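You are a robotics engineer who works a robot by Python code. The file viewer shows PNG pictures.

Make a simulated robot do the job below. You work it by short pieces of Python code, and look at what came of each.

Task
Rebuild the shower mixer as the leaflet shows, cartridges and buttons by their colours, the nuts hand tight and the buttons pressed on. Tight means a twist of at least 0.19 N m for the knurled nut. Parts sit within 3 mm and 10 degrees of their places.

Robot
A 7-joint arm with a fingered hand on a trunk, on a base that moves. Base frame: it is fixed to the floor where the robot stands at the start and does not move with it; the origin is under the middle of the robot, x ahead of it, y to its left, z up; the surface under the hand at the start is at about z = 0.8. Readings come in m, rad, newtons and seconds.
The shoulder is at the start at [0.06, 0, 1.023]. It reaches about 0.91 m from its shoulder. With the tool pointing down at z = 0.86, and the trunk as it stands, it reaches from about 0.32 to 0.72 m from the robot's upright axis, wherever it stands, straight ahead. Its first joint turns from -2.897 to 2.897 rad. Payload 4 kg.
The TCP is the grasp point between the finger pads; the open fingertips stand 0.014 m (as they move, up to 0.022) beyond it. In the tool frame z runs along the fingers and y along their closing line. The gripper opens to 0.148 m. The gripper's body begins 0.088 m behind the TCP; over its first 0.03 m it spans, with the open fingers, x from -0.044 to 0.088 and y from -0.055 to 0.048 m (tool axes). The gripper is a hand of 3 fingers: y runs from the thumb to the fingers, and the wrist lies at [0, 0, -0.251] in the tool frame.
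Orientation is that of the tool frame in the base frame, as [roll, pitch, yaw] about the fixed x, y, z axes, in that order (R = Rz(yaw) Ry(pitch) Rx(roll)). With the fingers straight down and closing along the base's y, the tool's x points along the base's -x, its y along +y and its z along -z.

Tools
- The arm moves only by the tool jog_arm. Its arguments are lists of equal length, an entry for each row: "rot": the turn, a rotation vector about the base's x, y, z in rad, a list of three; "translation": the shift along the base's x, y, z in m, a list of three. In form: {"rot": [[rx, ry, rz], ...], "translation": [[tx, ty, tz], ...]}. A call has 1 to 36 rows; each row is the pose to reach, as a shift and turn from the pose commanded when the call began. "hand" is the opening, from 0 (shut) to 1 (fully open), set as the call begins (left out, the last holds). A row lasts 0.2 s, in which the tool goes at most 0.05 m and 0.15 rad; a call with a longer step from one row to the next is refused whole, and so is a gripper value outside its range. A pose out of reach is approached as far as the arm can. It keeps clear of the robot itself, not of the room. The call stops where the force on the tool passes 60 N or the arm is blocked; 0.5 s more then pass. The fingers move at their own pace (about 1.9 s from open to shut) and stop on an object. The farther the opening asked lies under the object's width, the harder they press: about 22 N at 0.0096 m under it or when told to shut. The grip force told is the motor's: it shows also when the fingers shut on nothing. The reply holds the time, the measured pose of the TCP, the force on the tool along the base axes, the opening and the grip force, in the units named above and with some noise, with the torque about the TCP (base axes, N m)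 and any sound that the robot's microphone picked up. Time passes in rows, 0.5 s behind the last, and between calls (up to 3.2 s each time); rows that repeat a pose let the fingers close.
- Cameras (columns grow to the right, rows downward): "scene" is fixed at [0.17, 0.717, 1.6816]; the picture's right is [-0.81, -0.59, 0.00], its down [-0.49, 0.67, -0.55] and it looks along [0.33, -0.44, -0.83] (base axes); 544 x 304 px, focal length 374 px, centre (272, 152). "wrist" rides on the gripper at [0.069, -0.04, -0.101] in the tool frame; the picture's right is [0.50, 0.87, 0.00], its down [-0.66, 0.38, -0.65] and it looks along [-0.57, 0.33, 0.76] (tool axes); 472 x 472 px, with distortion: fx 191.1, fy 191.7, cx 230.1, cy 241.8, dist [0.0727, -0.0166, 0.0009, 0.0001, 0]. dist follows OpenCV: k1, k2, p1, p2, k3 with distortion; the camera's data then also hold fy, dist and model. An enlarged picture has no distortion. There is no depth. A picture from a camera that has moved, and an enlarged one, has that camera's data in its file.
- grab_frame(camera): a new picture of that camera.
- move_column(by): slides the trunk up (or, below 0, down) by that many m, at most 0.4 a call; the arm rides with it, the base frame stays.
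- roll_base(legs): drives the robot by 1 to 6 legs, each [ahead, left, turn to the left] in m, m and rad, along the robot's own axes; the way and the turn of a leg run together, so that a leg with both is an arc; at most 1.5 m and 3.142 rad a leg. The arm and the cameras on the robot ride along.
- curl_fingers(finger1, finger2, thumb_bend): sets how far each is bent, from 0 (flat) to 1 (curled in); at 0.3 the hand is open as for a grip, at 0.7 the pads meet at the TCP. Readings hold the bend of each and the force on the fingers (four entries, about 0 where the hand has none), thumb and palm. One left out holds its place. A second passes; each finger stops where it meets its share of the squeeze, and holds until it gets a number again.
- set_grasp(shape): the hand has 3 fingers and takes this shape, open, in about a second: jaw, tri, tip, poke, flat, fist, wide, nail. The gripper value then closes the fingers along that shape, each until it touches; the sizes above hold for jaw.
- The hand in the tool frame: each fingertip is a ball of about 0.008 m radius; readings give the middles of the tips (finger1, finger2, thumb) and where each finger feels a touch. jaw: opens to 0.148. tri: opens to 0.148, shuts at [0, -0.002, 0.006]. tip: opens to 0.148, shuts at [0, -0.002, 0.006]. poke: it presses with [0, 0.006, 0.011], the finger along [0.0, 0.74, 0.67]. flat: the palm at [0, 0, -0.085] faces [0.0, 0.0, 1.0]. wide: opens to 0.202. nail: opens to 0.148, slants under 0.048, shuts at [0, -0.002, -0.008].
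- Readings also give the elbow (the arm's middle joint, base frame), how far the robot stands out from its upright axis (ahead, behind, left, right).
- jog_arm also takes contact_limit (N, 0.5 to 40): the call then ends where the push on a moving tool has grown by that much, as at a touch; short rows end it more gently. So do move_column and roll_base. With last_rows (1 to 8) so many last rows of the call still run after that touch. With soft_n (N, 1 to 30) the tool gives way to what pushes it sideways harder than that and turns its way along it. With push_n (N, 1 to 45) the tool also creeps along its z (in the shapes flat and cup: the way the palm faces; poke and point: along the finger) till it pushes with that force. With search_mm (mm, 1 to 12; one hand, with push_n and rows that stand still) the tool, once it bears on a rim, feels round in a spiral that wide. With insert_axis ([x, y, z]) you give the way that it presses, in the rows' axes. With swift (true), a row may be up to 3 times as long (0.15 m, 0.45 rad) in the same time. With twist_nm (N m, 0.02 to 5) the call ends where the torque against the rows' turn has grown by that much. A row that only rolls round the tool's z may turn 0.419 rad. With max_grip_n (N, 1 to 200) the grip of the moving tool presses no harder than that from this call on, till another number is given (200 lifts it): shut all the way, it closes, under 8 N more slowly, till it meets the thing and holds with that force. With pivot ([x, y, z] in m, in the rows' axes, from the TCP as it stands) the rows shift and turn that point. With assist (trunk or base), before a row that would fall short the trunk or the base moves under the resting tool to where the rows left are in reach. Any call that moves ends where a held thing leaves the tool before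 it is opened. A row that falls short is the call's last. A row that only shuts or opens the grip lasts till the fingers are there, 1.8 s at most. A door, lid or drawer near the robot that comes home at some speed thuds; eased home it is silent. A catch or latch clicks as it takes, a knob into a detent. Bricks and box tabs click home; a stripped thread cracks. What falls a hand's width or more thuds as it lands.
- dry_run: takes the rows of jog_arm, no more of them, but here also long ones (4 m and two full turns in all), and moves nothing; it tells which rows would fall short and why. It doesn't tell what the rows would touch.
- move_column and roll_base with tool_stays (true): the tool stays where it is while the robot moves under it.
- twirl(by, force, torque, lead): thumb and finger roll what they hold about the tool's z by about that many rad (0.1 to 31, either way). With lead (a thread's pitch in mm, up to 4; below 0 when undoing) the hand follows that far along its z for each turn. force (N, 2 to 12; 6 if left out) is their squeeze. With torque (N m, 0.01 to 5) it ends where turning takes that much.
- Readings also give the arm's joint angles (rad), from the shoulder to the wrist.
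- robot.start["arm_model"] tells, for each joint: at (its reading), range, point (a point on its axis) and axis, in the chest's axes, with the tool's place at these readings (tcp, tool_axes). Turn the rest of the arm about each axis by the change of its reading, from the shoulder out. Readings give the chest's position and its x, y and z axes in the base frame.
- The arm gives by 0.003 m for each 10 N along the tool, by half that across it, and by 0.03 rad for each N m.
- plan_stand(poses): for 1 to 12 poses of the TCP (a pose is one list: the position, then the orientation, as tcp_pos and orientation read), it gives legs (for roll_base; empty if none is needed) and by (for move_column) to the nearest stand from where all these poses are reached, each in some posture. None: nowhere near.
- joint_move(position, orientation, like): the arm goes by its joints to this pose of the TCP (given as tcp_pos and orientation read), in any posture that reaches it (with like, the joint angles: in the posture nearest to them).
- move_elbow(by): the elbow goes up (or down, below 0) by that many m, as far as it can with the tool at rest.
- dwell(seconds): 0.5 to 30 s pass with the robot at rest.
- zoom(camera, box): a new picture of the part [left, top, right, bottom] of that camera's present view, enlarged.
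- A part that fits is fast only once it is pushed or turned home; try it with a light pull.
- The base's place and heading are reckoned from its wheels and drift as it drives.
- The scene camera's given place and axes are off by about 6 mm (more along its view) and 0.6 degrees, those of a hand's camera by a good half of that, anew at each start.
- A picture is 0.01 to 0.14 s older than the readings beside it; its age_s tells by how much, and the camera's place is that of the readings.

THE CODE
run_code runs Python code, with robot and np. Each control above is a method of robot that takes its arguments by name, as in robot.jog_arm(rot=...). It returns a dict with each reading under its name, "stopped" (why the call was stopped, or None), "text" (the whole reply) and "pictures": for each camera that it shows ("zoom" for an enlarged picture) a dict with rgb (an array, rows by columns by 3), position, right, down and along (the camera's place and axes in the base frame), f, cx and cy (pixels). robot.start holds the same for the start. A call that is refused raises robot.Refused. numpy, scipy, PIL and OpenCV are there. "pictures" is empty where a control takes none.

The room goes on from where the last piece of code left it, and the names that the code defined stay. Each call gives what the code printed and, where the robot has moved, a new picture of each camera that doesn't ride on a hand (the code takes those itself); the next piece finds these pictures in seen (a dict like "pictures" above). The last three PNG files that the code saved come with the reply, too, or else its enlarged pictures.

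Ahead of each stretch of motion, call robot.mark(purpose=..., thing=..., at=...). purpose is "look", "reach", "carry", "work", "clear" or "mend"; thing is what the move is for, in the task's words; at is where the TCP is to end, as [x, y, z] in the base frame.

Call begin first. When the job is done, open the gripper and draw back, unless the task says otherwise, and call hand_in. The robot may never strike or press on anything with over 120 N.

Request:
begin()

```text
The code runs in /workdir/runs/start0.
time_s: 0.0
tcp_pos: [0.3549, -0.0382, 1.0483]
orientation: [-3.141, -0.001, 3.141]
force: [-0.2, 0.3, -0.3]
ft_torque: [-0.01, -0.02, 0.01]
finger_gap: 0.148
finger_force: 0.2
shape: jaw
bend: [0.3, 0.3, 0.3]
finger forces: [0.1, 0.1, 0.1, 0.1, 0.0, 0.0]
fingertips: [[0.0707, 0.0407, 0.006], [-0.0714, 0.0415, 0.0058], [0.0002, -0.0813, 0.0064]]
joint angles: [0.283, -0.176, 0.133, 2.047, 0.024, 1.269, -1.73]
elbow: [0.0407, 0.0079, 1.3618]
trunk travel left (down, up): [-0.458, 0.132]
robot x, y, heading: [-0.0008, 0.0001, 0.001]
stands out: [0.437, 0.285, 0.328, 0.261]
chest position: [0.0005, 0.0006, 1.022]
chest axes: [[1.0, 0.0, 0.0], [0.0, 1.0, -0.0001], [0.0, 0.0001, 1.0]]
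at 0 s; pictures: scene
```

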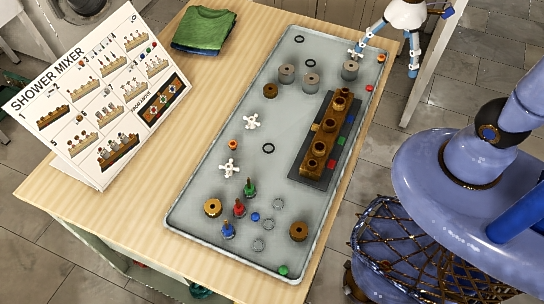

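```python
from PIL import Image
import numpy as np, json
print({k:(v if k not in('pictures',) else list(v)) for k,v in robot.start.items() if k!='text'})
def save(p,name,scale=1):
    im=Image.fromarray(np.asarray(p['rgb']).astype(np.uint8))
    if scale!=1: im=im.resize((int(im.width*scale),int(im.height*scale)),Image.LANCZOS)
    im.save(name)
r=robot.zoom(camera='scene',box=[0,0,200,200]); p=r['pictures']['zoom']; print(p['rgb'].shape,{k:v for k,v in p.items() if k!='rgb'})
save(p,'a.png',1.5)
r=robot.zoom(camera='scene',box=[160,10,400,300]); p=r['pictures']['zoom']; print(p['rgb'].shape)
save(p,'b.png',1.5)
r=robot.grab_frame(camera='wrist'); p=r['pictures']['wrist']; print({k:v for k,v in p.items() if k!='rgb'})
save(p,'c.png',2)
```

```text
{'stopped': None, 'time_s': 0.0, 'tcp_pos': [0.3549, -0.0382, 1.0483], 'orientation': [-3.141, -0.001, 3.141], 'force': [-0.2, 0.3, -0.3], 'ft_torque': [-0.01, -0.02, 0.01], 'finger_gap': 0.148, 'finger_force': 0.2, 'shape': 'jaw', 'bend': [0.3, 0.3, 0.3], 'finger forces': [0.1, 0.1, 0.1, 0.1, 0.0, 0.0], 'fingertips': [[0.0707, 0.0407, 0.006], [-0.0714, 0.0415, 0.0058], [0.0002, -0.0813, 0.0064]], 'joint angles': [0.283, -0.176, 0.133, 2.047, 0.024, 1.269, -1.73], 'elbow': [0.0407, 0.0079, 1.3618], 'trunk travel left (down, up)': [-0.458, 0.132], 'robot x, y, heading': [-0.0008, 0.0001, 0.001], 'stands out': [0.437, 0.285, 0.328, 0.261], 'chest position': [0.0005, 0.0006, 1.022], 'chest axes': [[1.0, 0.0, 0.0], [0.0, 1.0, -0.0001], [0.0, 0.0001, 1.0]], 'pictures': ['scene', 'wrist'], 'arm_model': {'at': [0.28344, -0.17698, 0.13317, 2.04745, 0.02443, 1.26955, -1.73032], 'range': [[-2.86234, 2.86234], [-1.46608, 2.05949], [-2.56563, 2.56563], [0.03491, 2.56563], [-2.86234, 2.86234], [-2.00713, 2.00713], [-3.00197, 3.00197]], 'point':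 [[0.06, -0.0001, -0.1617], [0.06, -0.0001, 0.0002], [0.0429, 0.0049, 0.0996], [0.0387, 0.0112, 0.3379], [0.1471, -0.0054, 0.3421], [0.3544, -0.0387, 0.2768], [0.3544, -0.0387, 0.2068]], 'axis': [[0.0, 0.0001, -1.0], [0.2796, 0.9601, 0.0001], [-0.169, 0.0492, 0.9844], [0.1517, 0.9882, -0.0233], [0.9429, -0.1517, -0.2966], [0.1589, 0.9873, 0.0], [0.0, 0.0, -1.0]], 'slides': [False, False, False, False, False, False, False], 'tcp': [0.3544, -0.0387, 0.0262], 'tool_axes': [[-1.0, 0.0, 0.0], [0.0, 1.0, 0.0], [0.0, 0.0, -1.0]]}}
(304, 544, 3) {'position': array([0.17  , 0.717 , 1.6816]), 'right': array([-0.8068, -0.5908,  0.    ]), 'down': array([-0.4928,  0.6731, -0.5514]), 'along': array([ 0.3257, -0.4449, -0.8343]), 'f': 568.2, 'cx': 413.4, 'cy': 231.0, 'age_s': 0.035}
(304, 544, 3)
{'position': array([ 0.2854, -0.0779,  1.1486]), 'right': array([-5.001e-01,  8.659e-01, -1.000e-04]), 'down': array([0.6554, 0.3786, 0.6535]), 'along': array([ 0.5659,  0.3267, -0.7569]), 'f': 191.1, 'cx': 230.1, 'cy': 241.8, 'fy': 191.7, 'dist': array([ 0.0727, -0.0166,  0.0009,  0.0001,  0.    ]), 'model': 'radial', 'age_s': 0.031}
at 0 s; pictures: a.png, b.png, c.png
```

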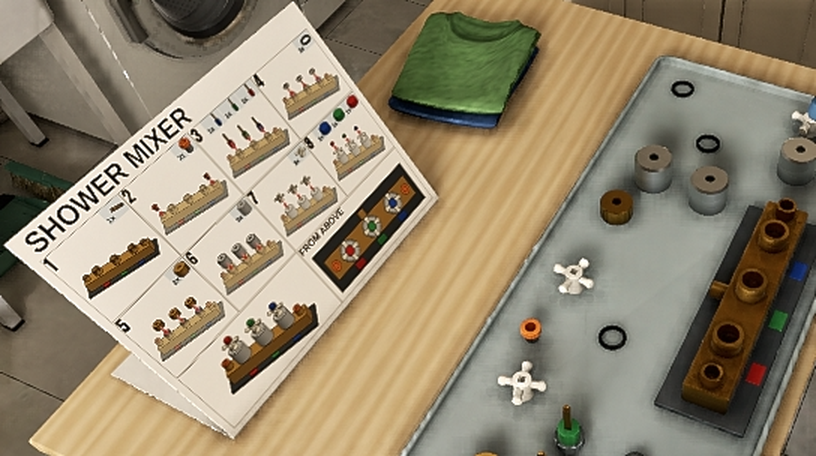

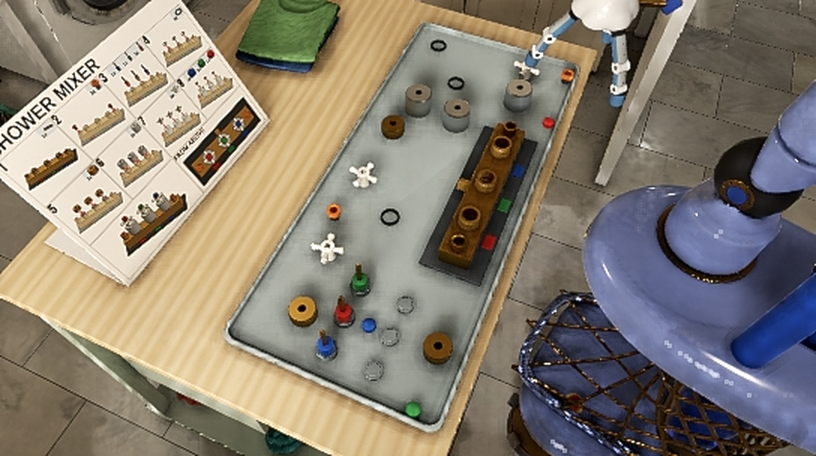

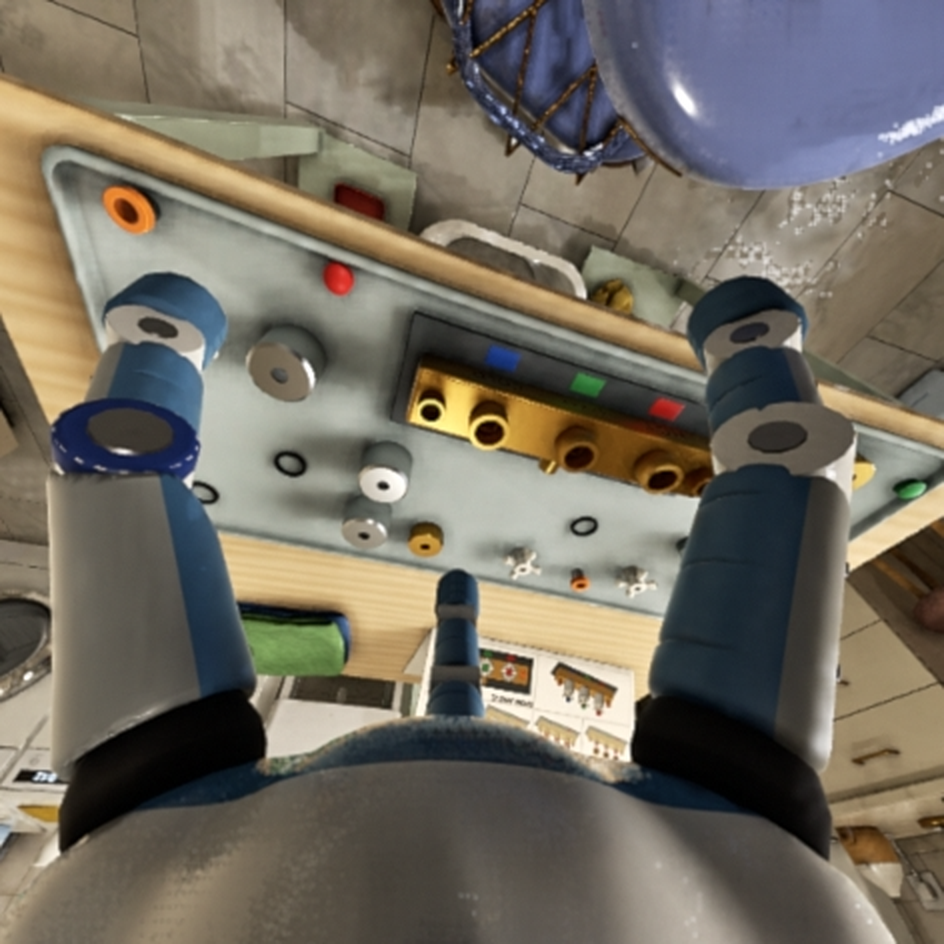

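```python
import cv2
def mosaic(x0,y0,x1,y1,S=6):
    W,H=int((x1-x0)*S),int((y1-y0)*S)
    acc=np.zeros((H,W,3),np.float32); w=np.zeros((H,W,1),np.float32)
    xs=np.arange(x0,x1-5,80); ys=np.arange(y0,y1-5,42)
    for yy in ys:
        for xx in xs:
            xx=min(xx,544-90); yy=min(yy,304-50)
            p=robot.zoom(camera='scene',box=[int(xx),int(yy),int(xx)+90,int(yy)+50])['pictures']['zoom']
            s=p['f']/374.0
            # mosaic pixel (U,V) -> scene u=x0+(U+.5)/S ; zoom pixel = (u-272)*s+cx -.5
            M=np.array([[s/S,0,(x0+.5/S-272)*s+p['cx']-.5],[0,s/S,(y0+.5/S-152)*s+p['cy']-.5]])
            im=cv2.warpAffine(p['rgb'].astype(np.float32),M,(W,H),flags=cv2.INTER_LINEAR|cv2.WARP_INVERSE_MAP)
            m=np.zeros(p['rgb'].shape[:2],np.float32); m[2:-2,2:-2]=1
            m=cv2.warpAffine(m,M,(W,H),flags=cv2.INTER_NEAREST|cv2.WARP_INVERSE_MAP)[...,None]
            acc+=im*m; w+=m
    return (acc/np.maximum(w,1e-6)).astype(np.uint8)
L=mosaic(0,0,200,200)
Image.fromarray(L).save('L.png')
print(robot.start['pictures']['scene']['f'])
```

```text
373.8
at 0 s; pictures: L.png
```

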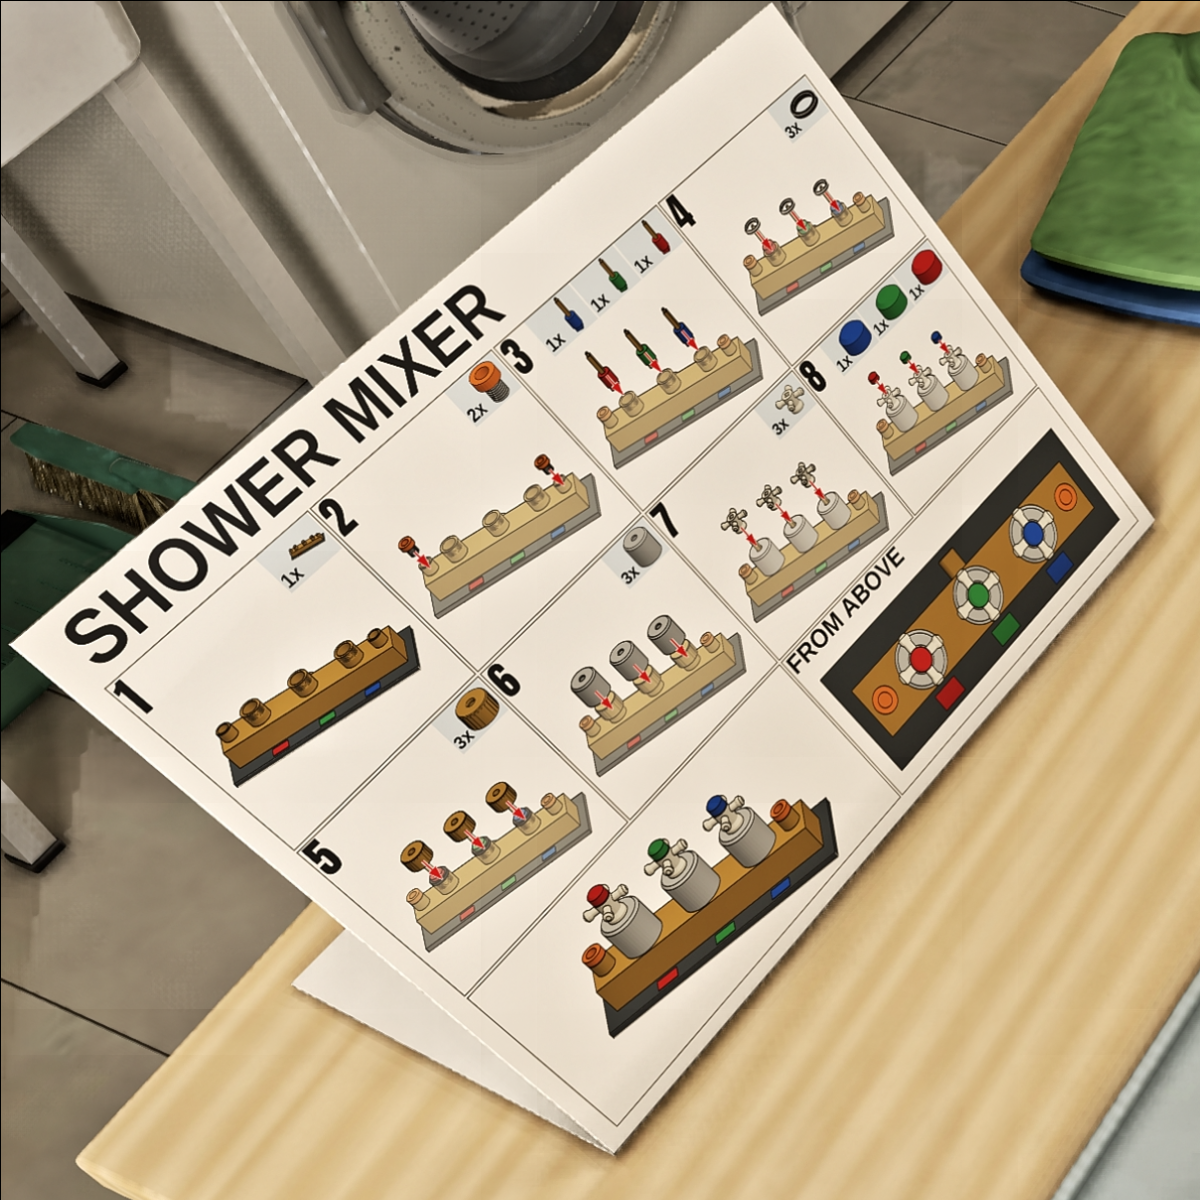

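```python
src=np.float32([[10,643],[772,2],[1154,524],[614,1154]])
dst=np.float32([[0,0],[2000,0],[2000,1414],[0,1414]])
H=cv2.getPerspectiveTransform(src,dst)
Lr=cv2.warpPerspective(L,H,(2000,1414),flags=cv2.INTER_CUBIC)
Image.fromarray(Lr).save('Lr.png')
T=mosaic(160,15,400,295)
Image.fromarray(T[:900]).save('T1.png')
Image.fromarray(T[750:]).save('T2.png')
```

```text
at 0 s; pictures: Lr.png, T1.png, T2.png
```

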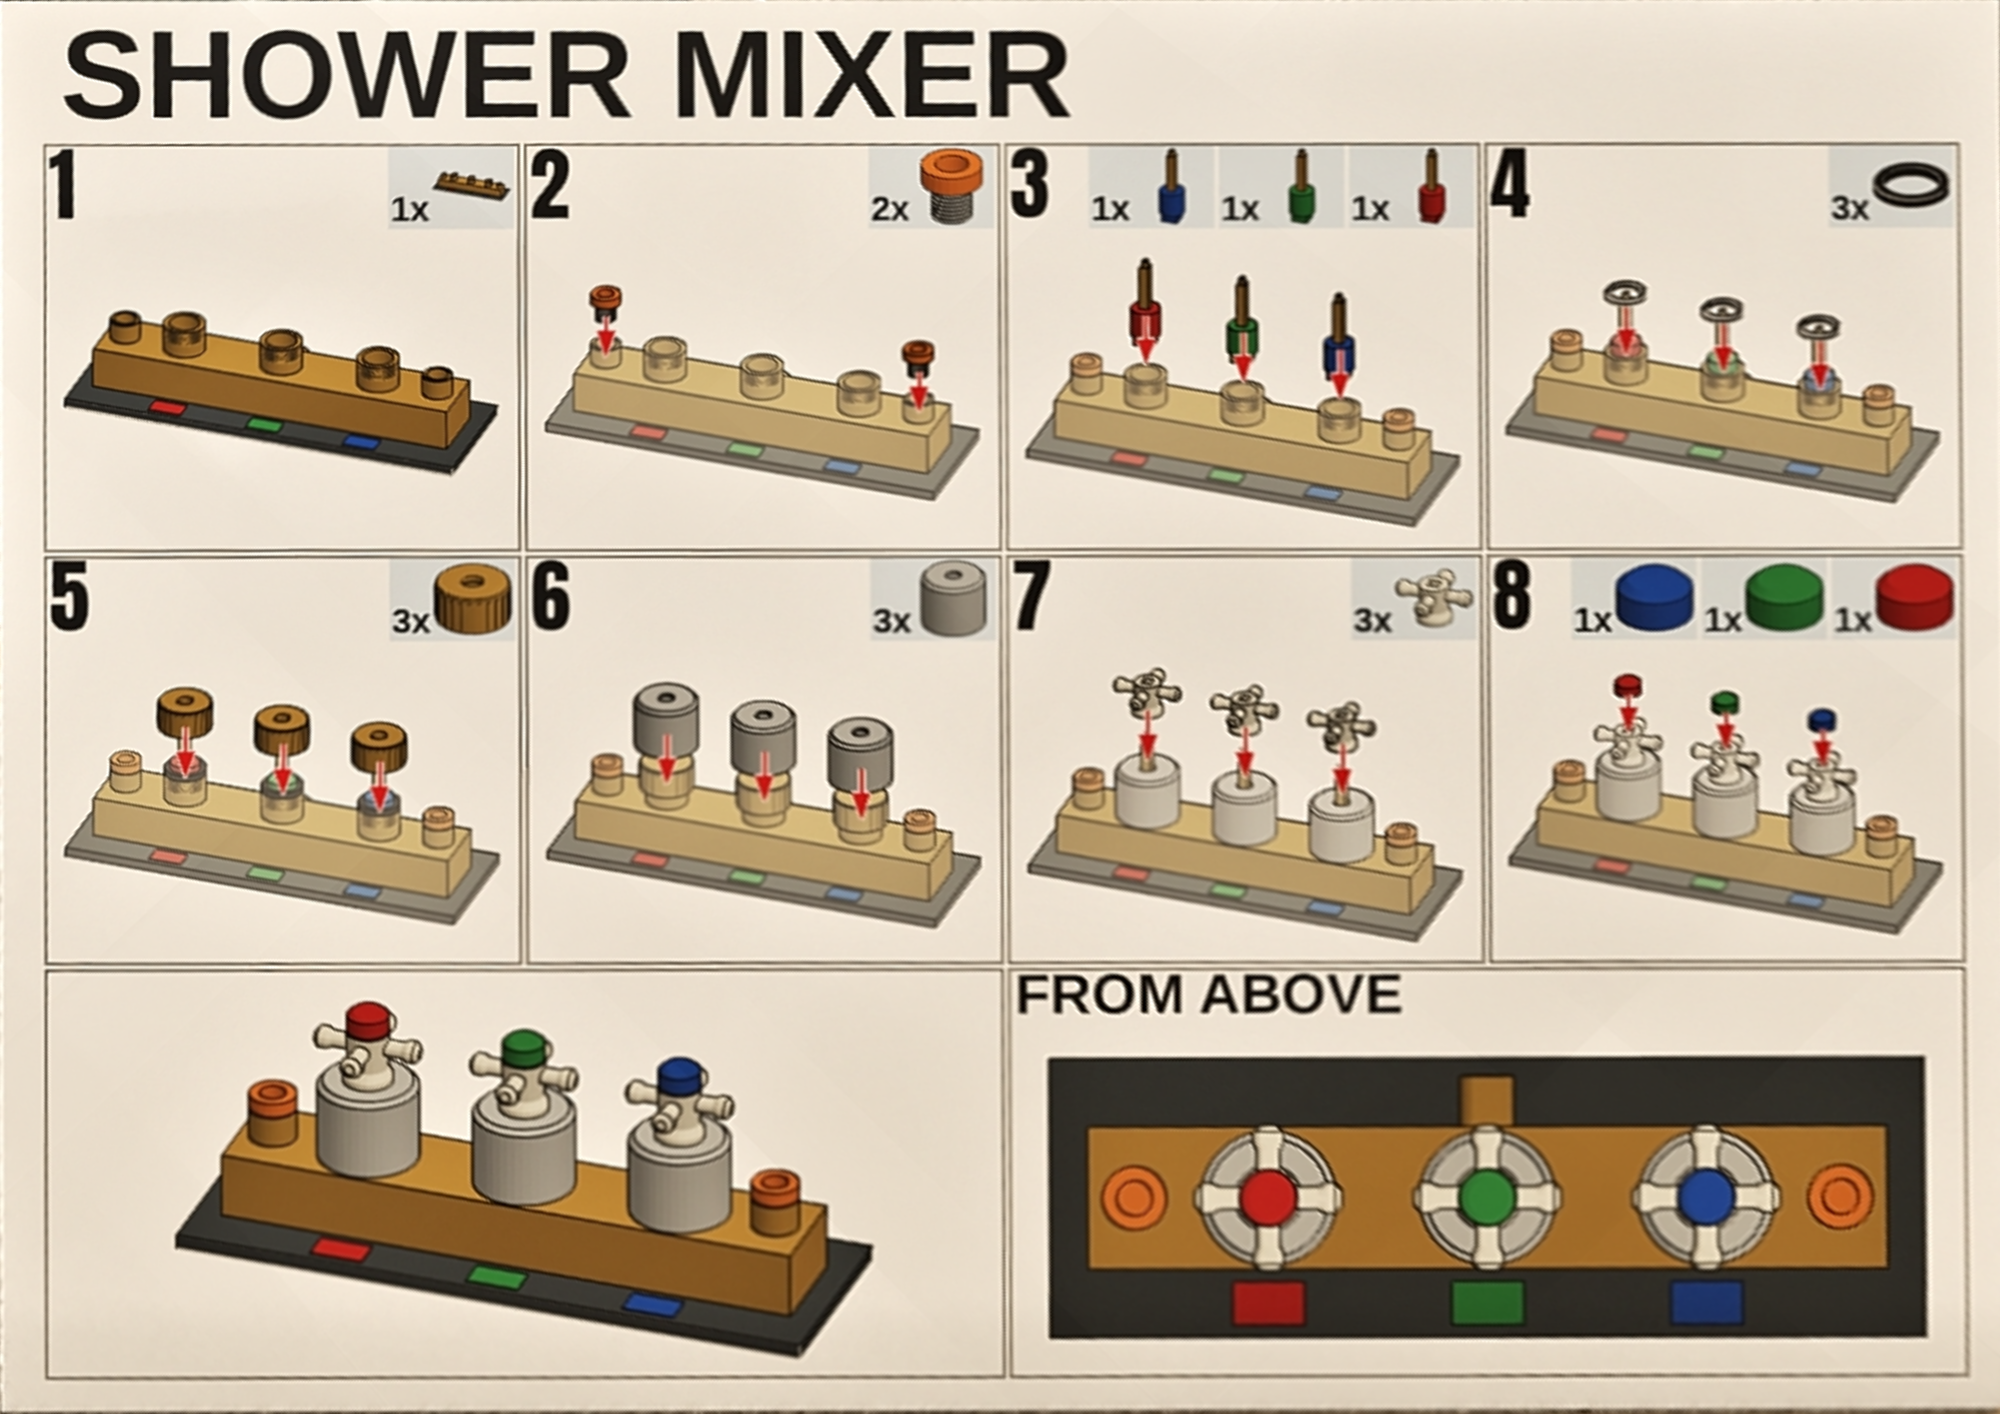

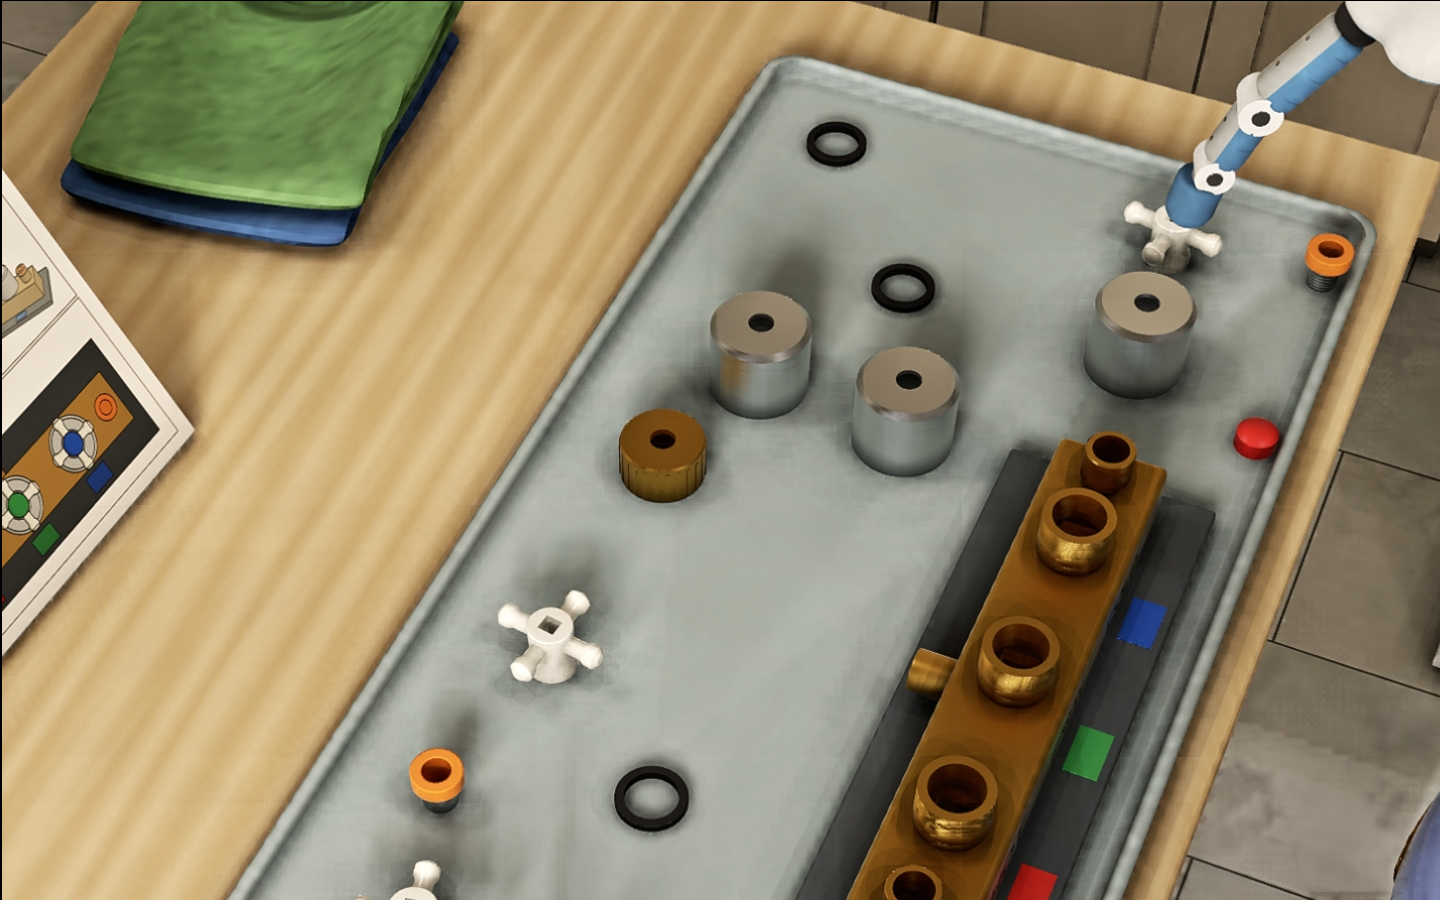

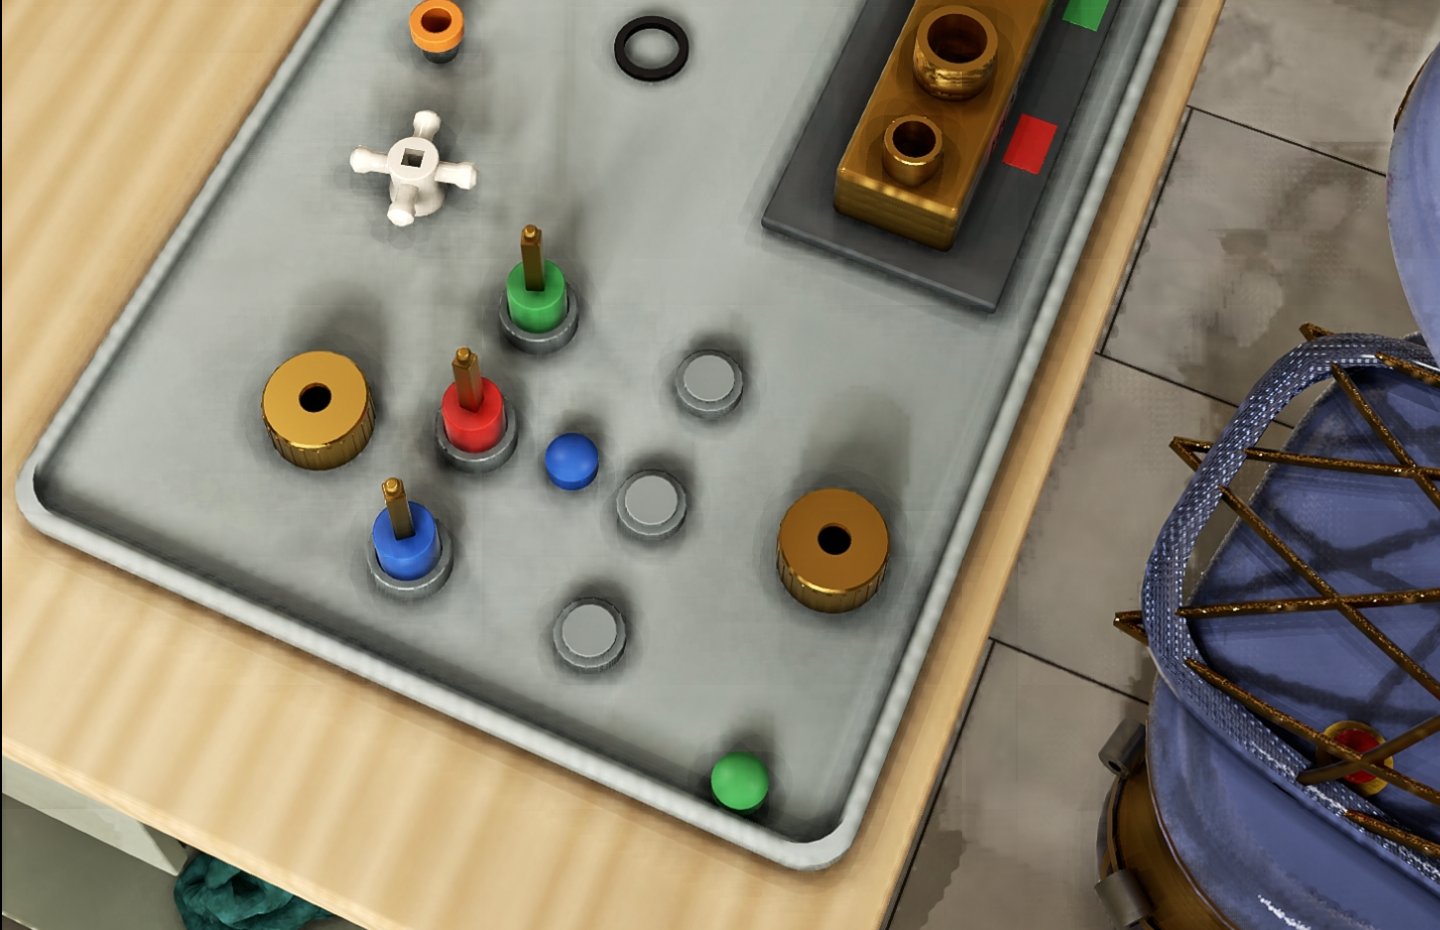

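```python
def zs(box,name=None,scale=2,cam='scene'):
    p=robot.zoom(camera=cam,box=[int(b) for b in box])['pictures']['zoom']
    if name: save(p,name,scale)
    return p
Image.fromarray(Lr[140:550,1000:1970]).resize((1940,820),Image.LANCZOS).save('a.png')
Image.fromarray(T[950:1400,330:780]).resize((1350,1350),Image.LANCZOS).save('b.png')
g=(255*(T[400:1000,800:1240]/255.)**0.6).astype(np.uint8)
Image.fromarray(g).resize((1100,1500),Image.LANCZOS).save('c.png')
```

```text
at 0 s; pictures: a.png, b.png, c.png
```

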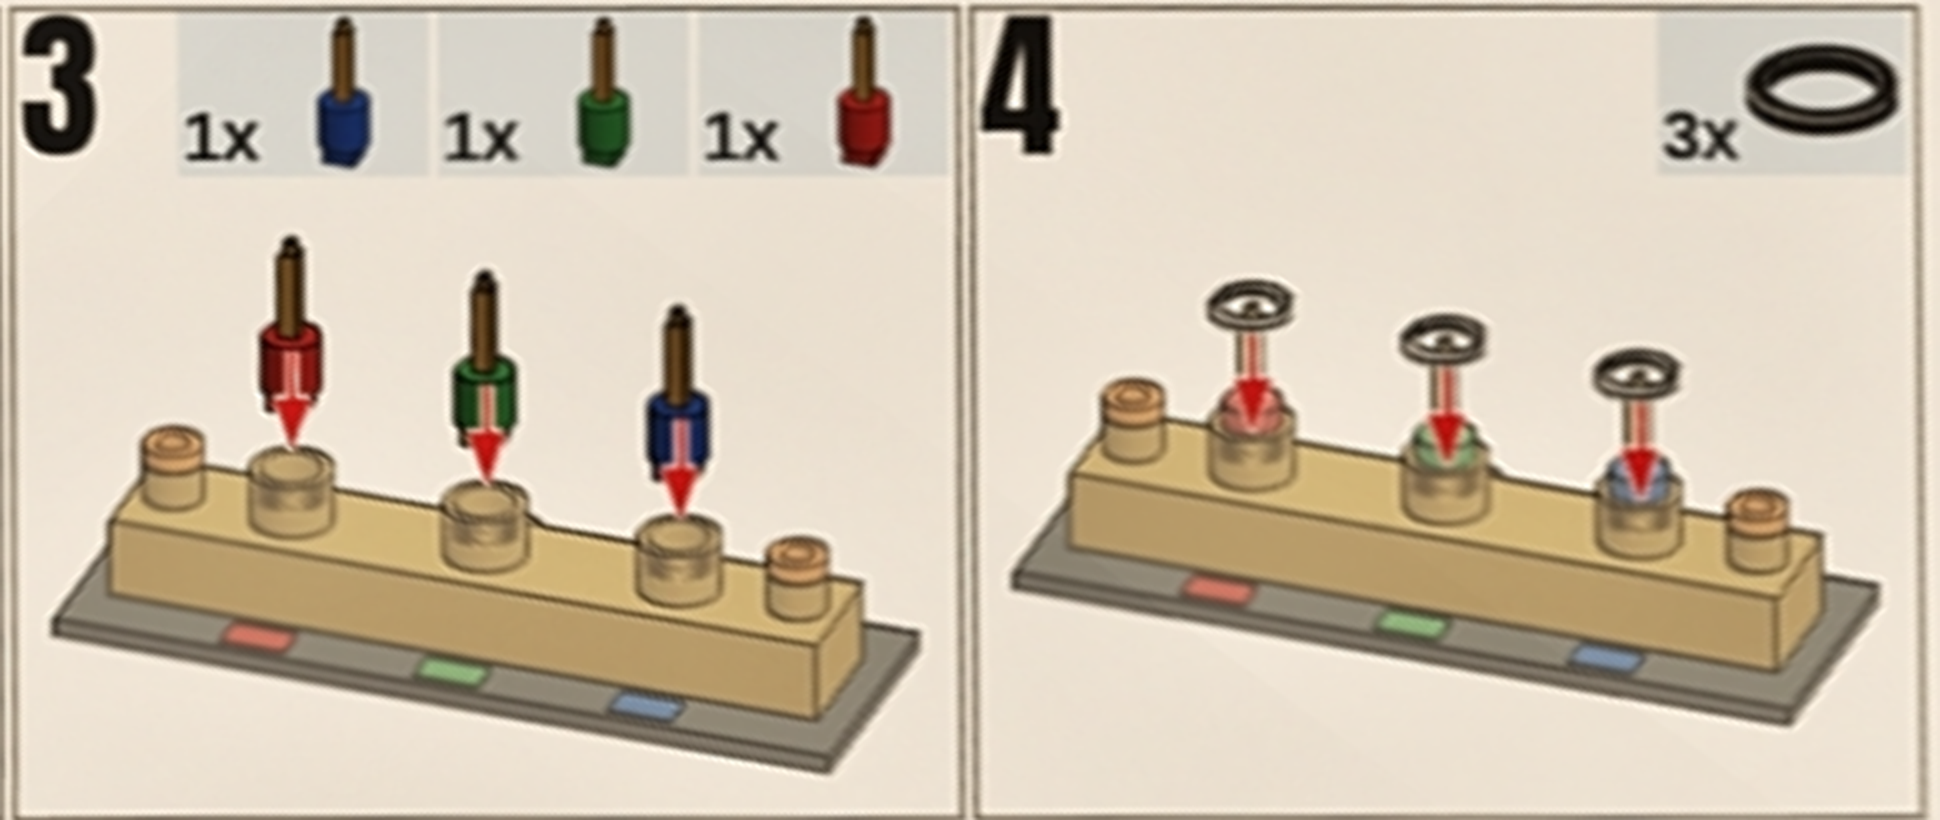

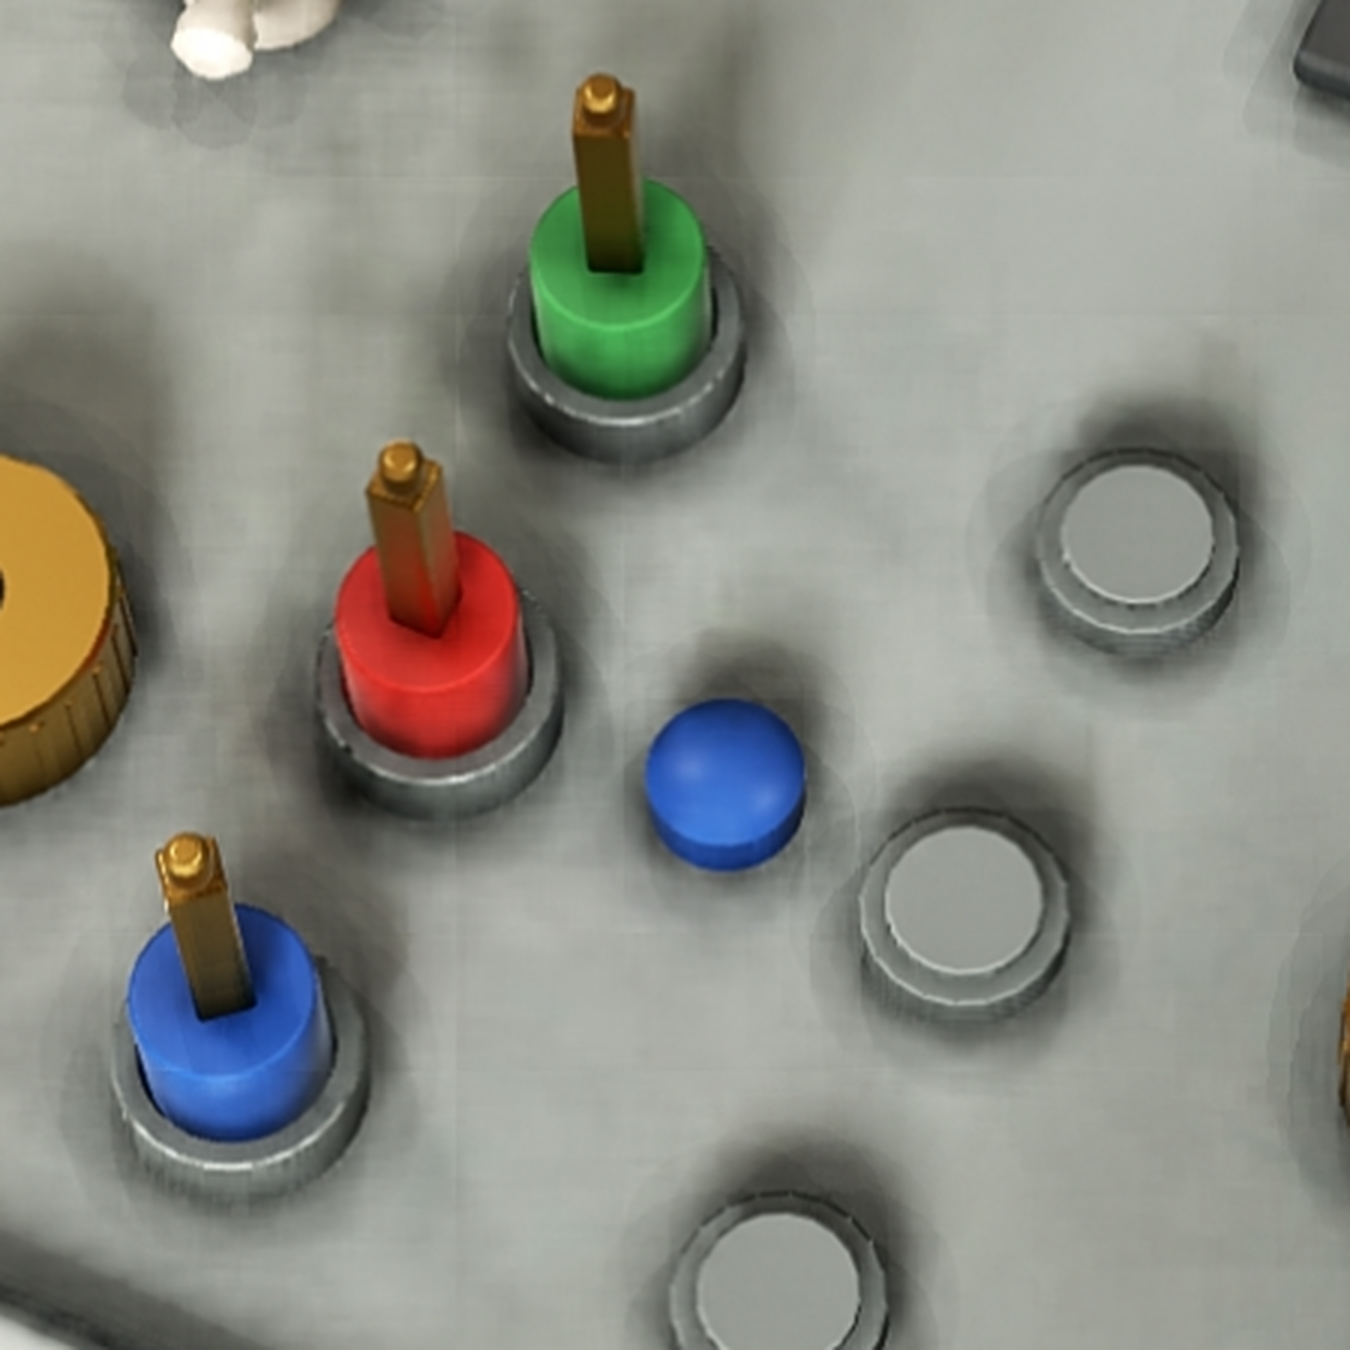

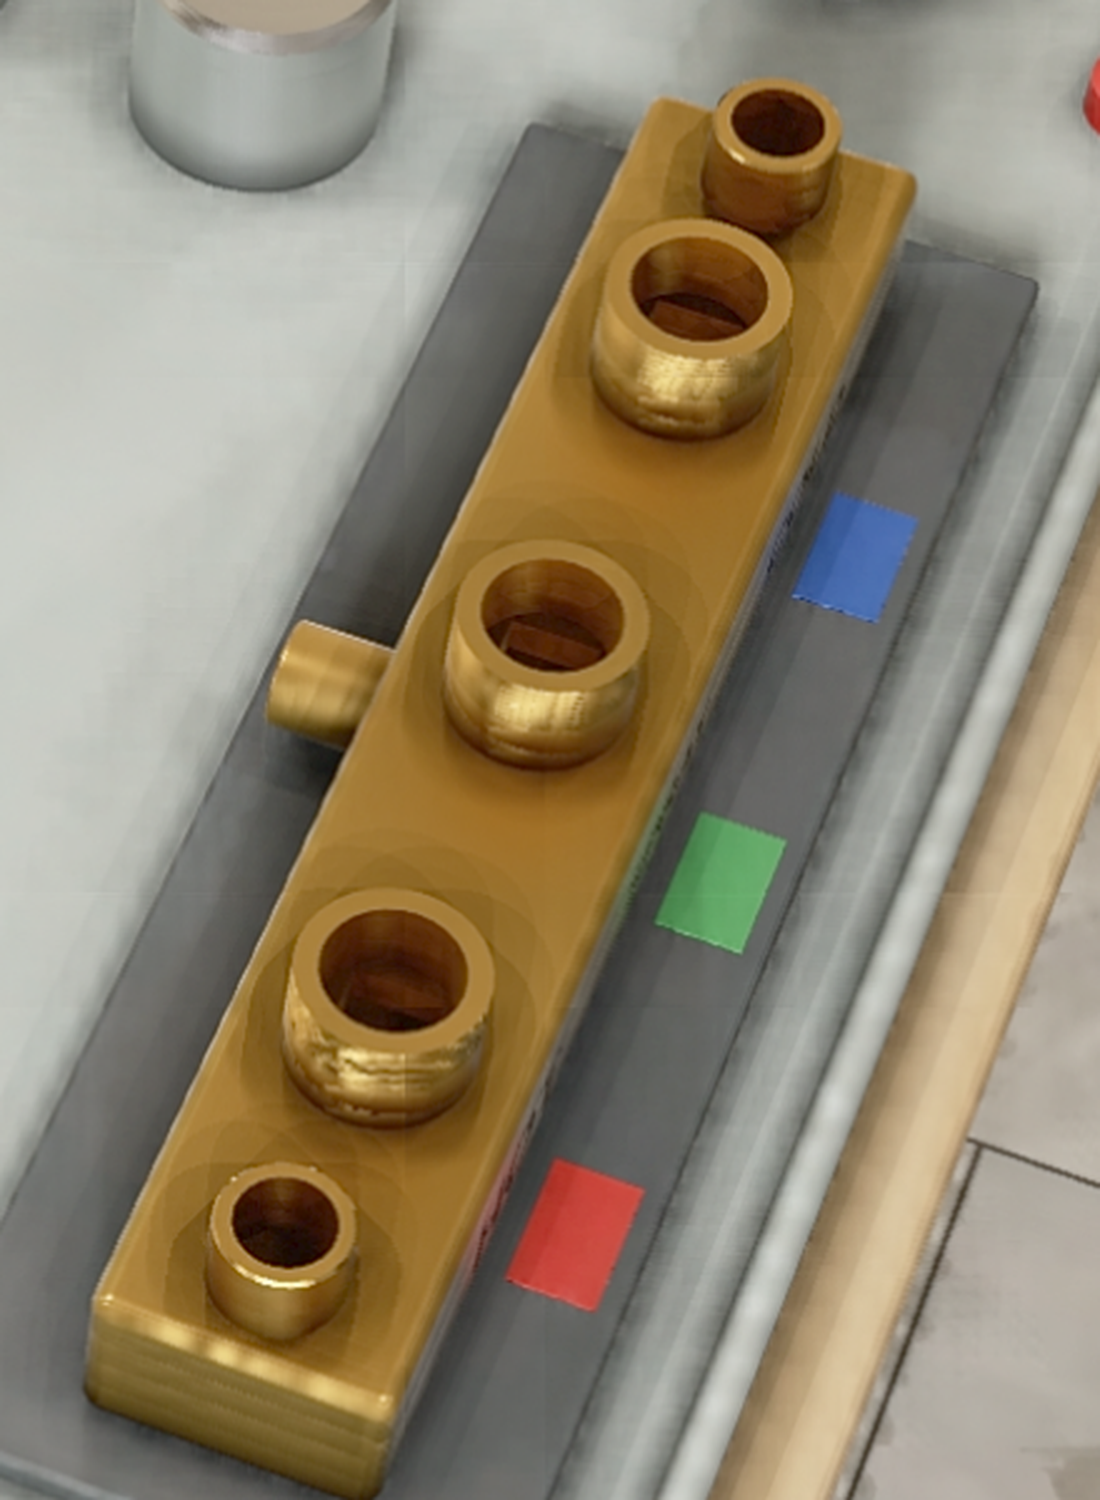

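```python
for i,b in enumerate([[190,150,310,270],[270,190,390,310],[40,70,200,230]]):
    p=zs(b,'abc'[i]+'.png',2,'wrist'); print(p['rgb'].shape,{k:v for k,v in p.items() if k!='rgb'})
```

```text
(472, 472, 3) {'position': array([ 0.2854, -0.0779,  1.1486]), 'right': array([-5.001e-01,  8.659e-01, -1.000e-04]), 'down': array([0.6554, 0.3786, 0.6535]), 'along': array([ 0.5659,  0.3267, -0.7569]), 'f': 759.6, 'cx': 158.6, 'cy': 359.5, 'age_s': 0.031}
(472, 472, 3) {'position': array([ 0.2854, -0.0779,  1.1486]), 'right': array([-5.001e-01,  8.659e-01, -1.000e-04]), 'down': array([0.6554, 0.3786, 0.6535]), 'along': array([ 0.5659,  0.3267, -0.7569]), 'f': 761.6, 'cx': -149.0, 'cy': 204.2, 'age_s': 0.031}
(472, 472, 3) {'position': array([ 0.2854, -0.0779,  1.1486]), 'right': array([-5.001e-01,  8.659e-01, -1.000e-04]), 'down': array([0.6554, 0.3786, 0.6535]), 'along': array([ 0.5659,  0.3267, -0.7569]), 'f': 590.2, 'cx': 559.8, 'cy': 507.0, 'age_s': 0.031}
at 0 s; pictures: a.png, b.png, c.png
```

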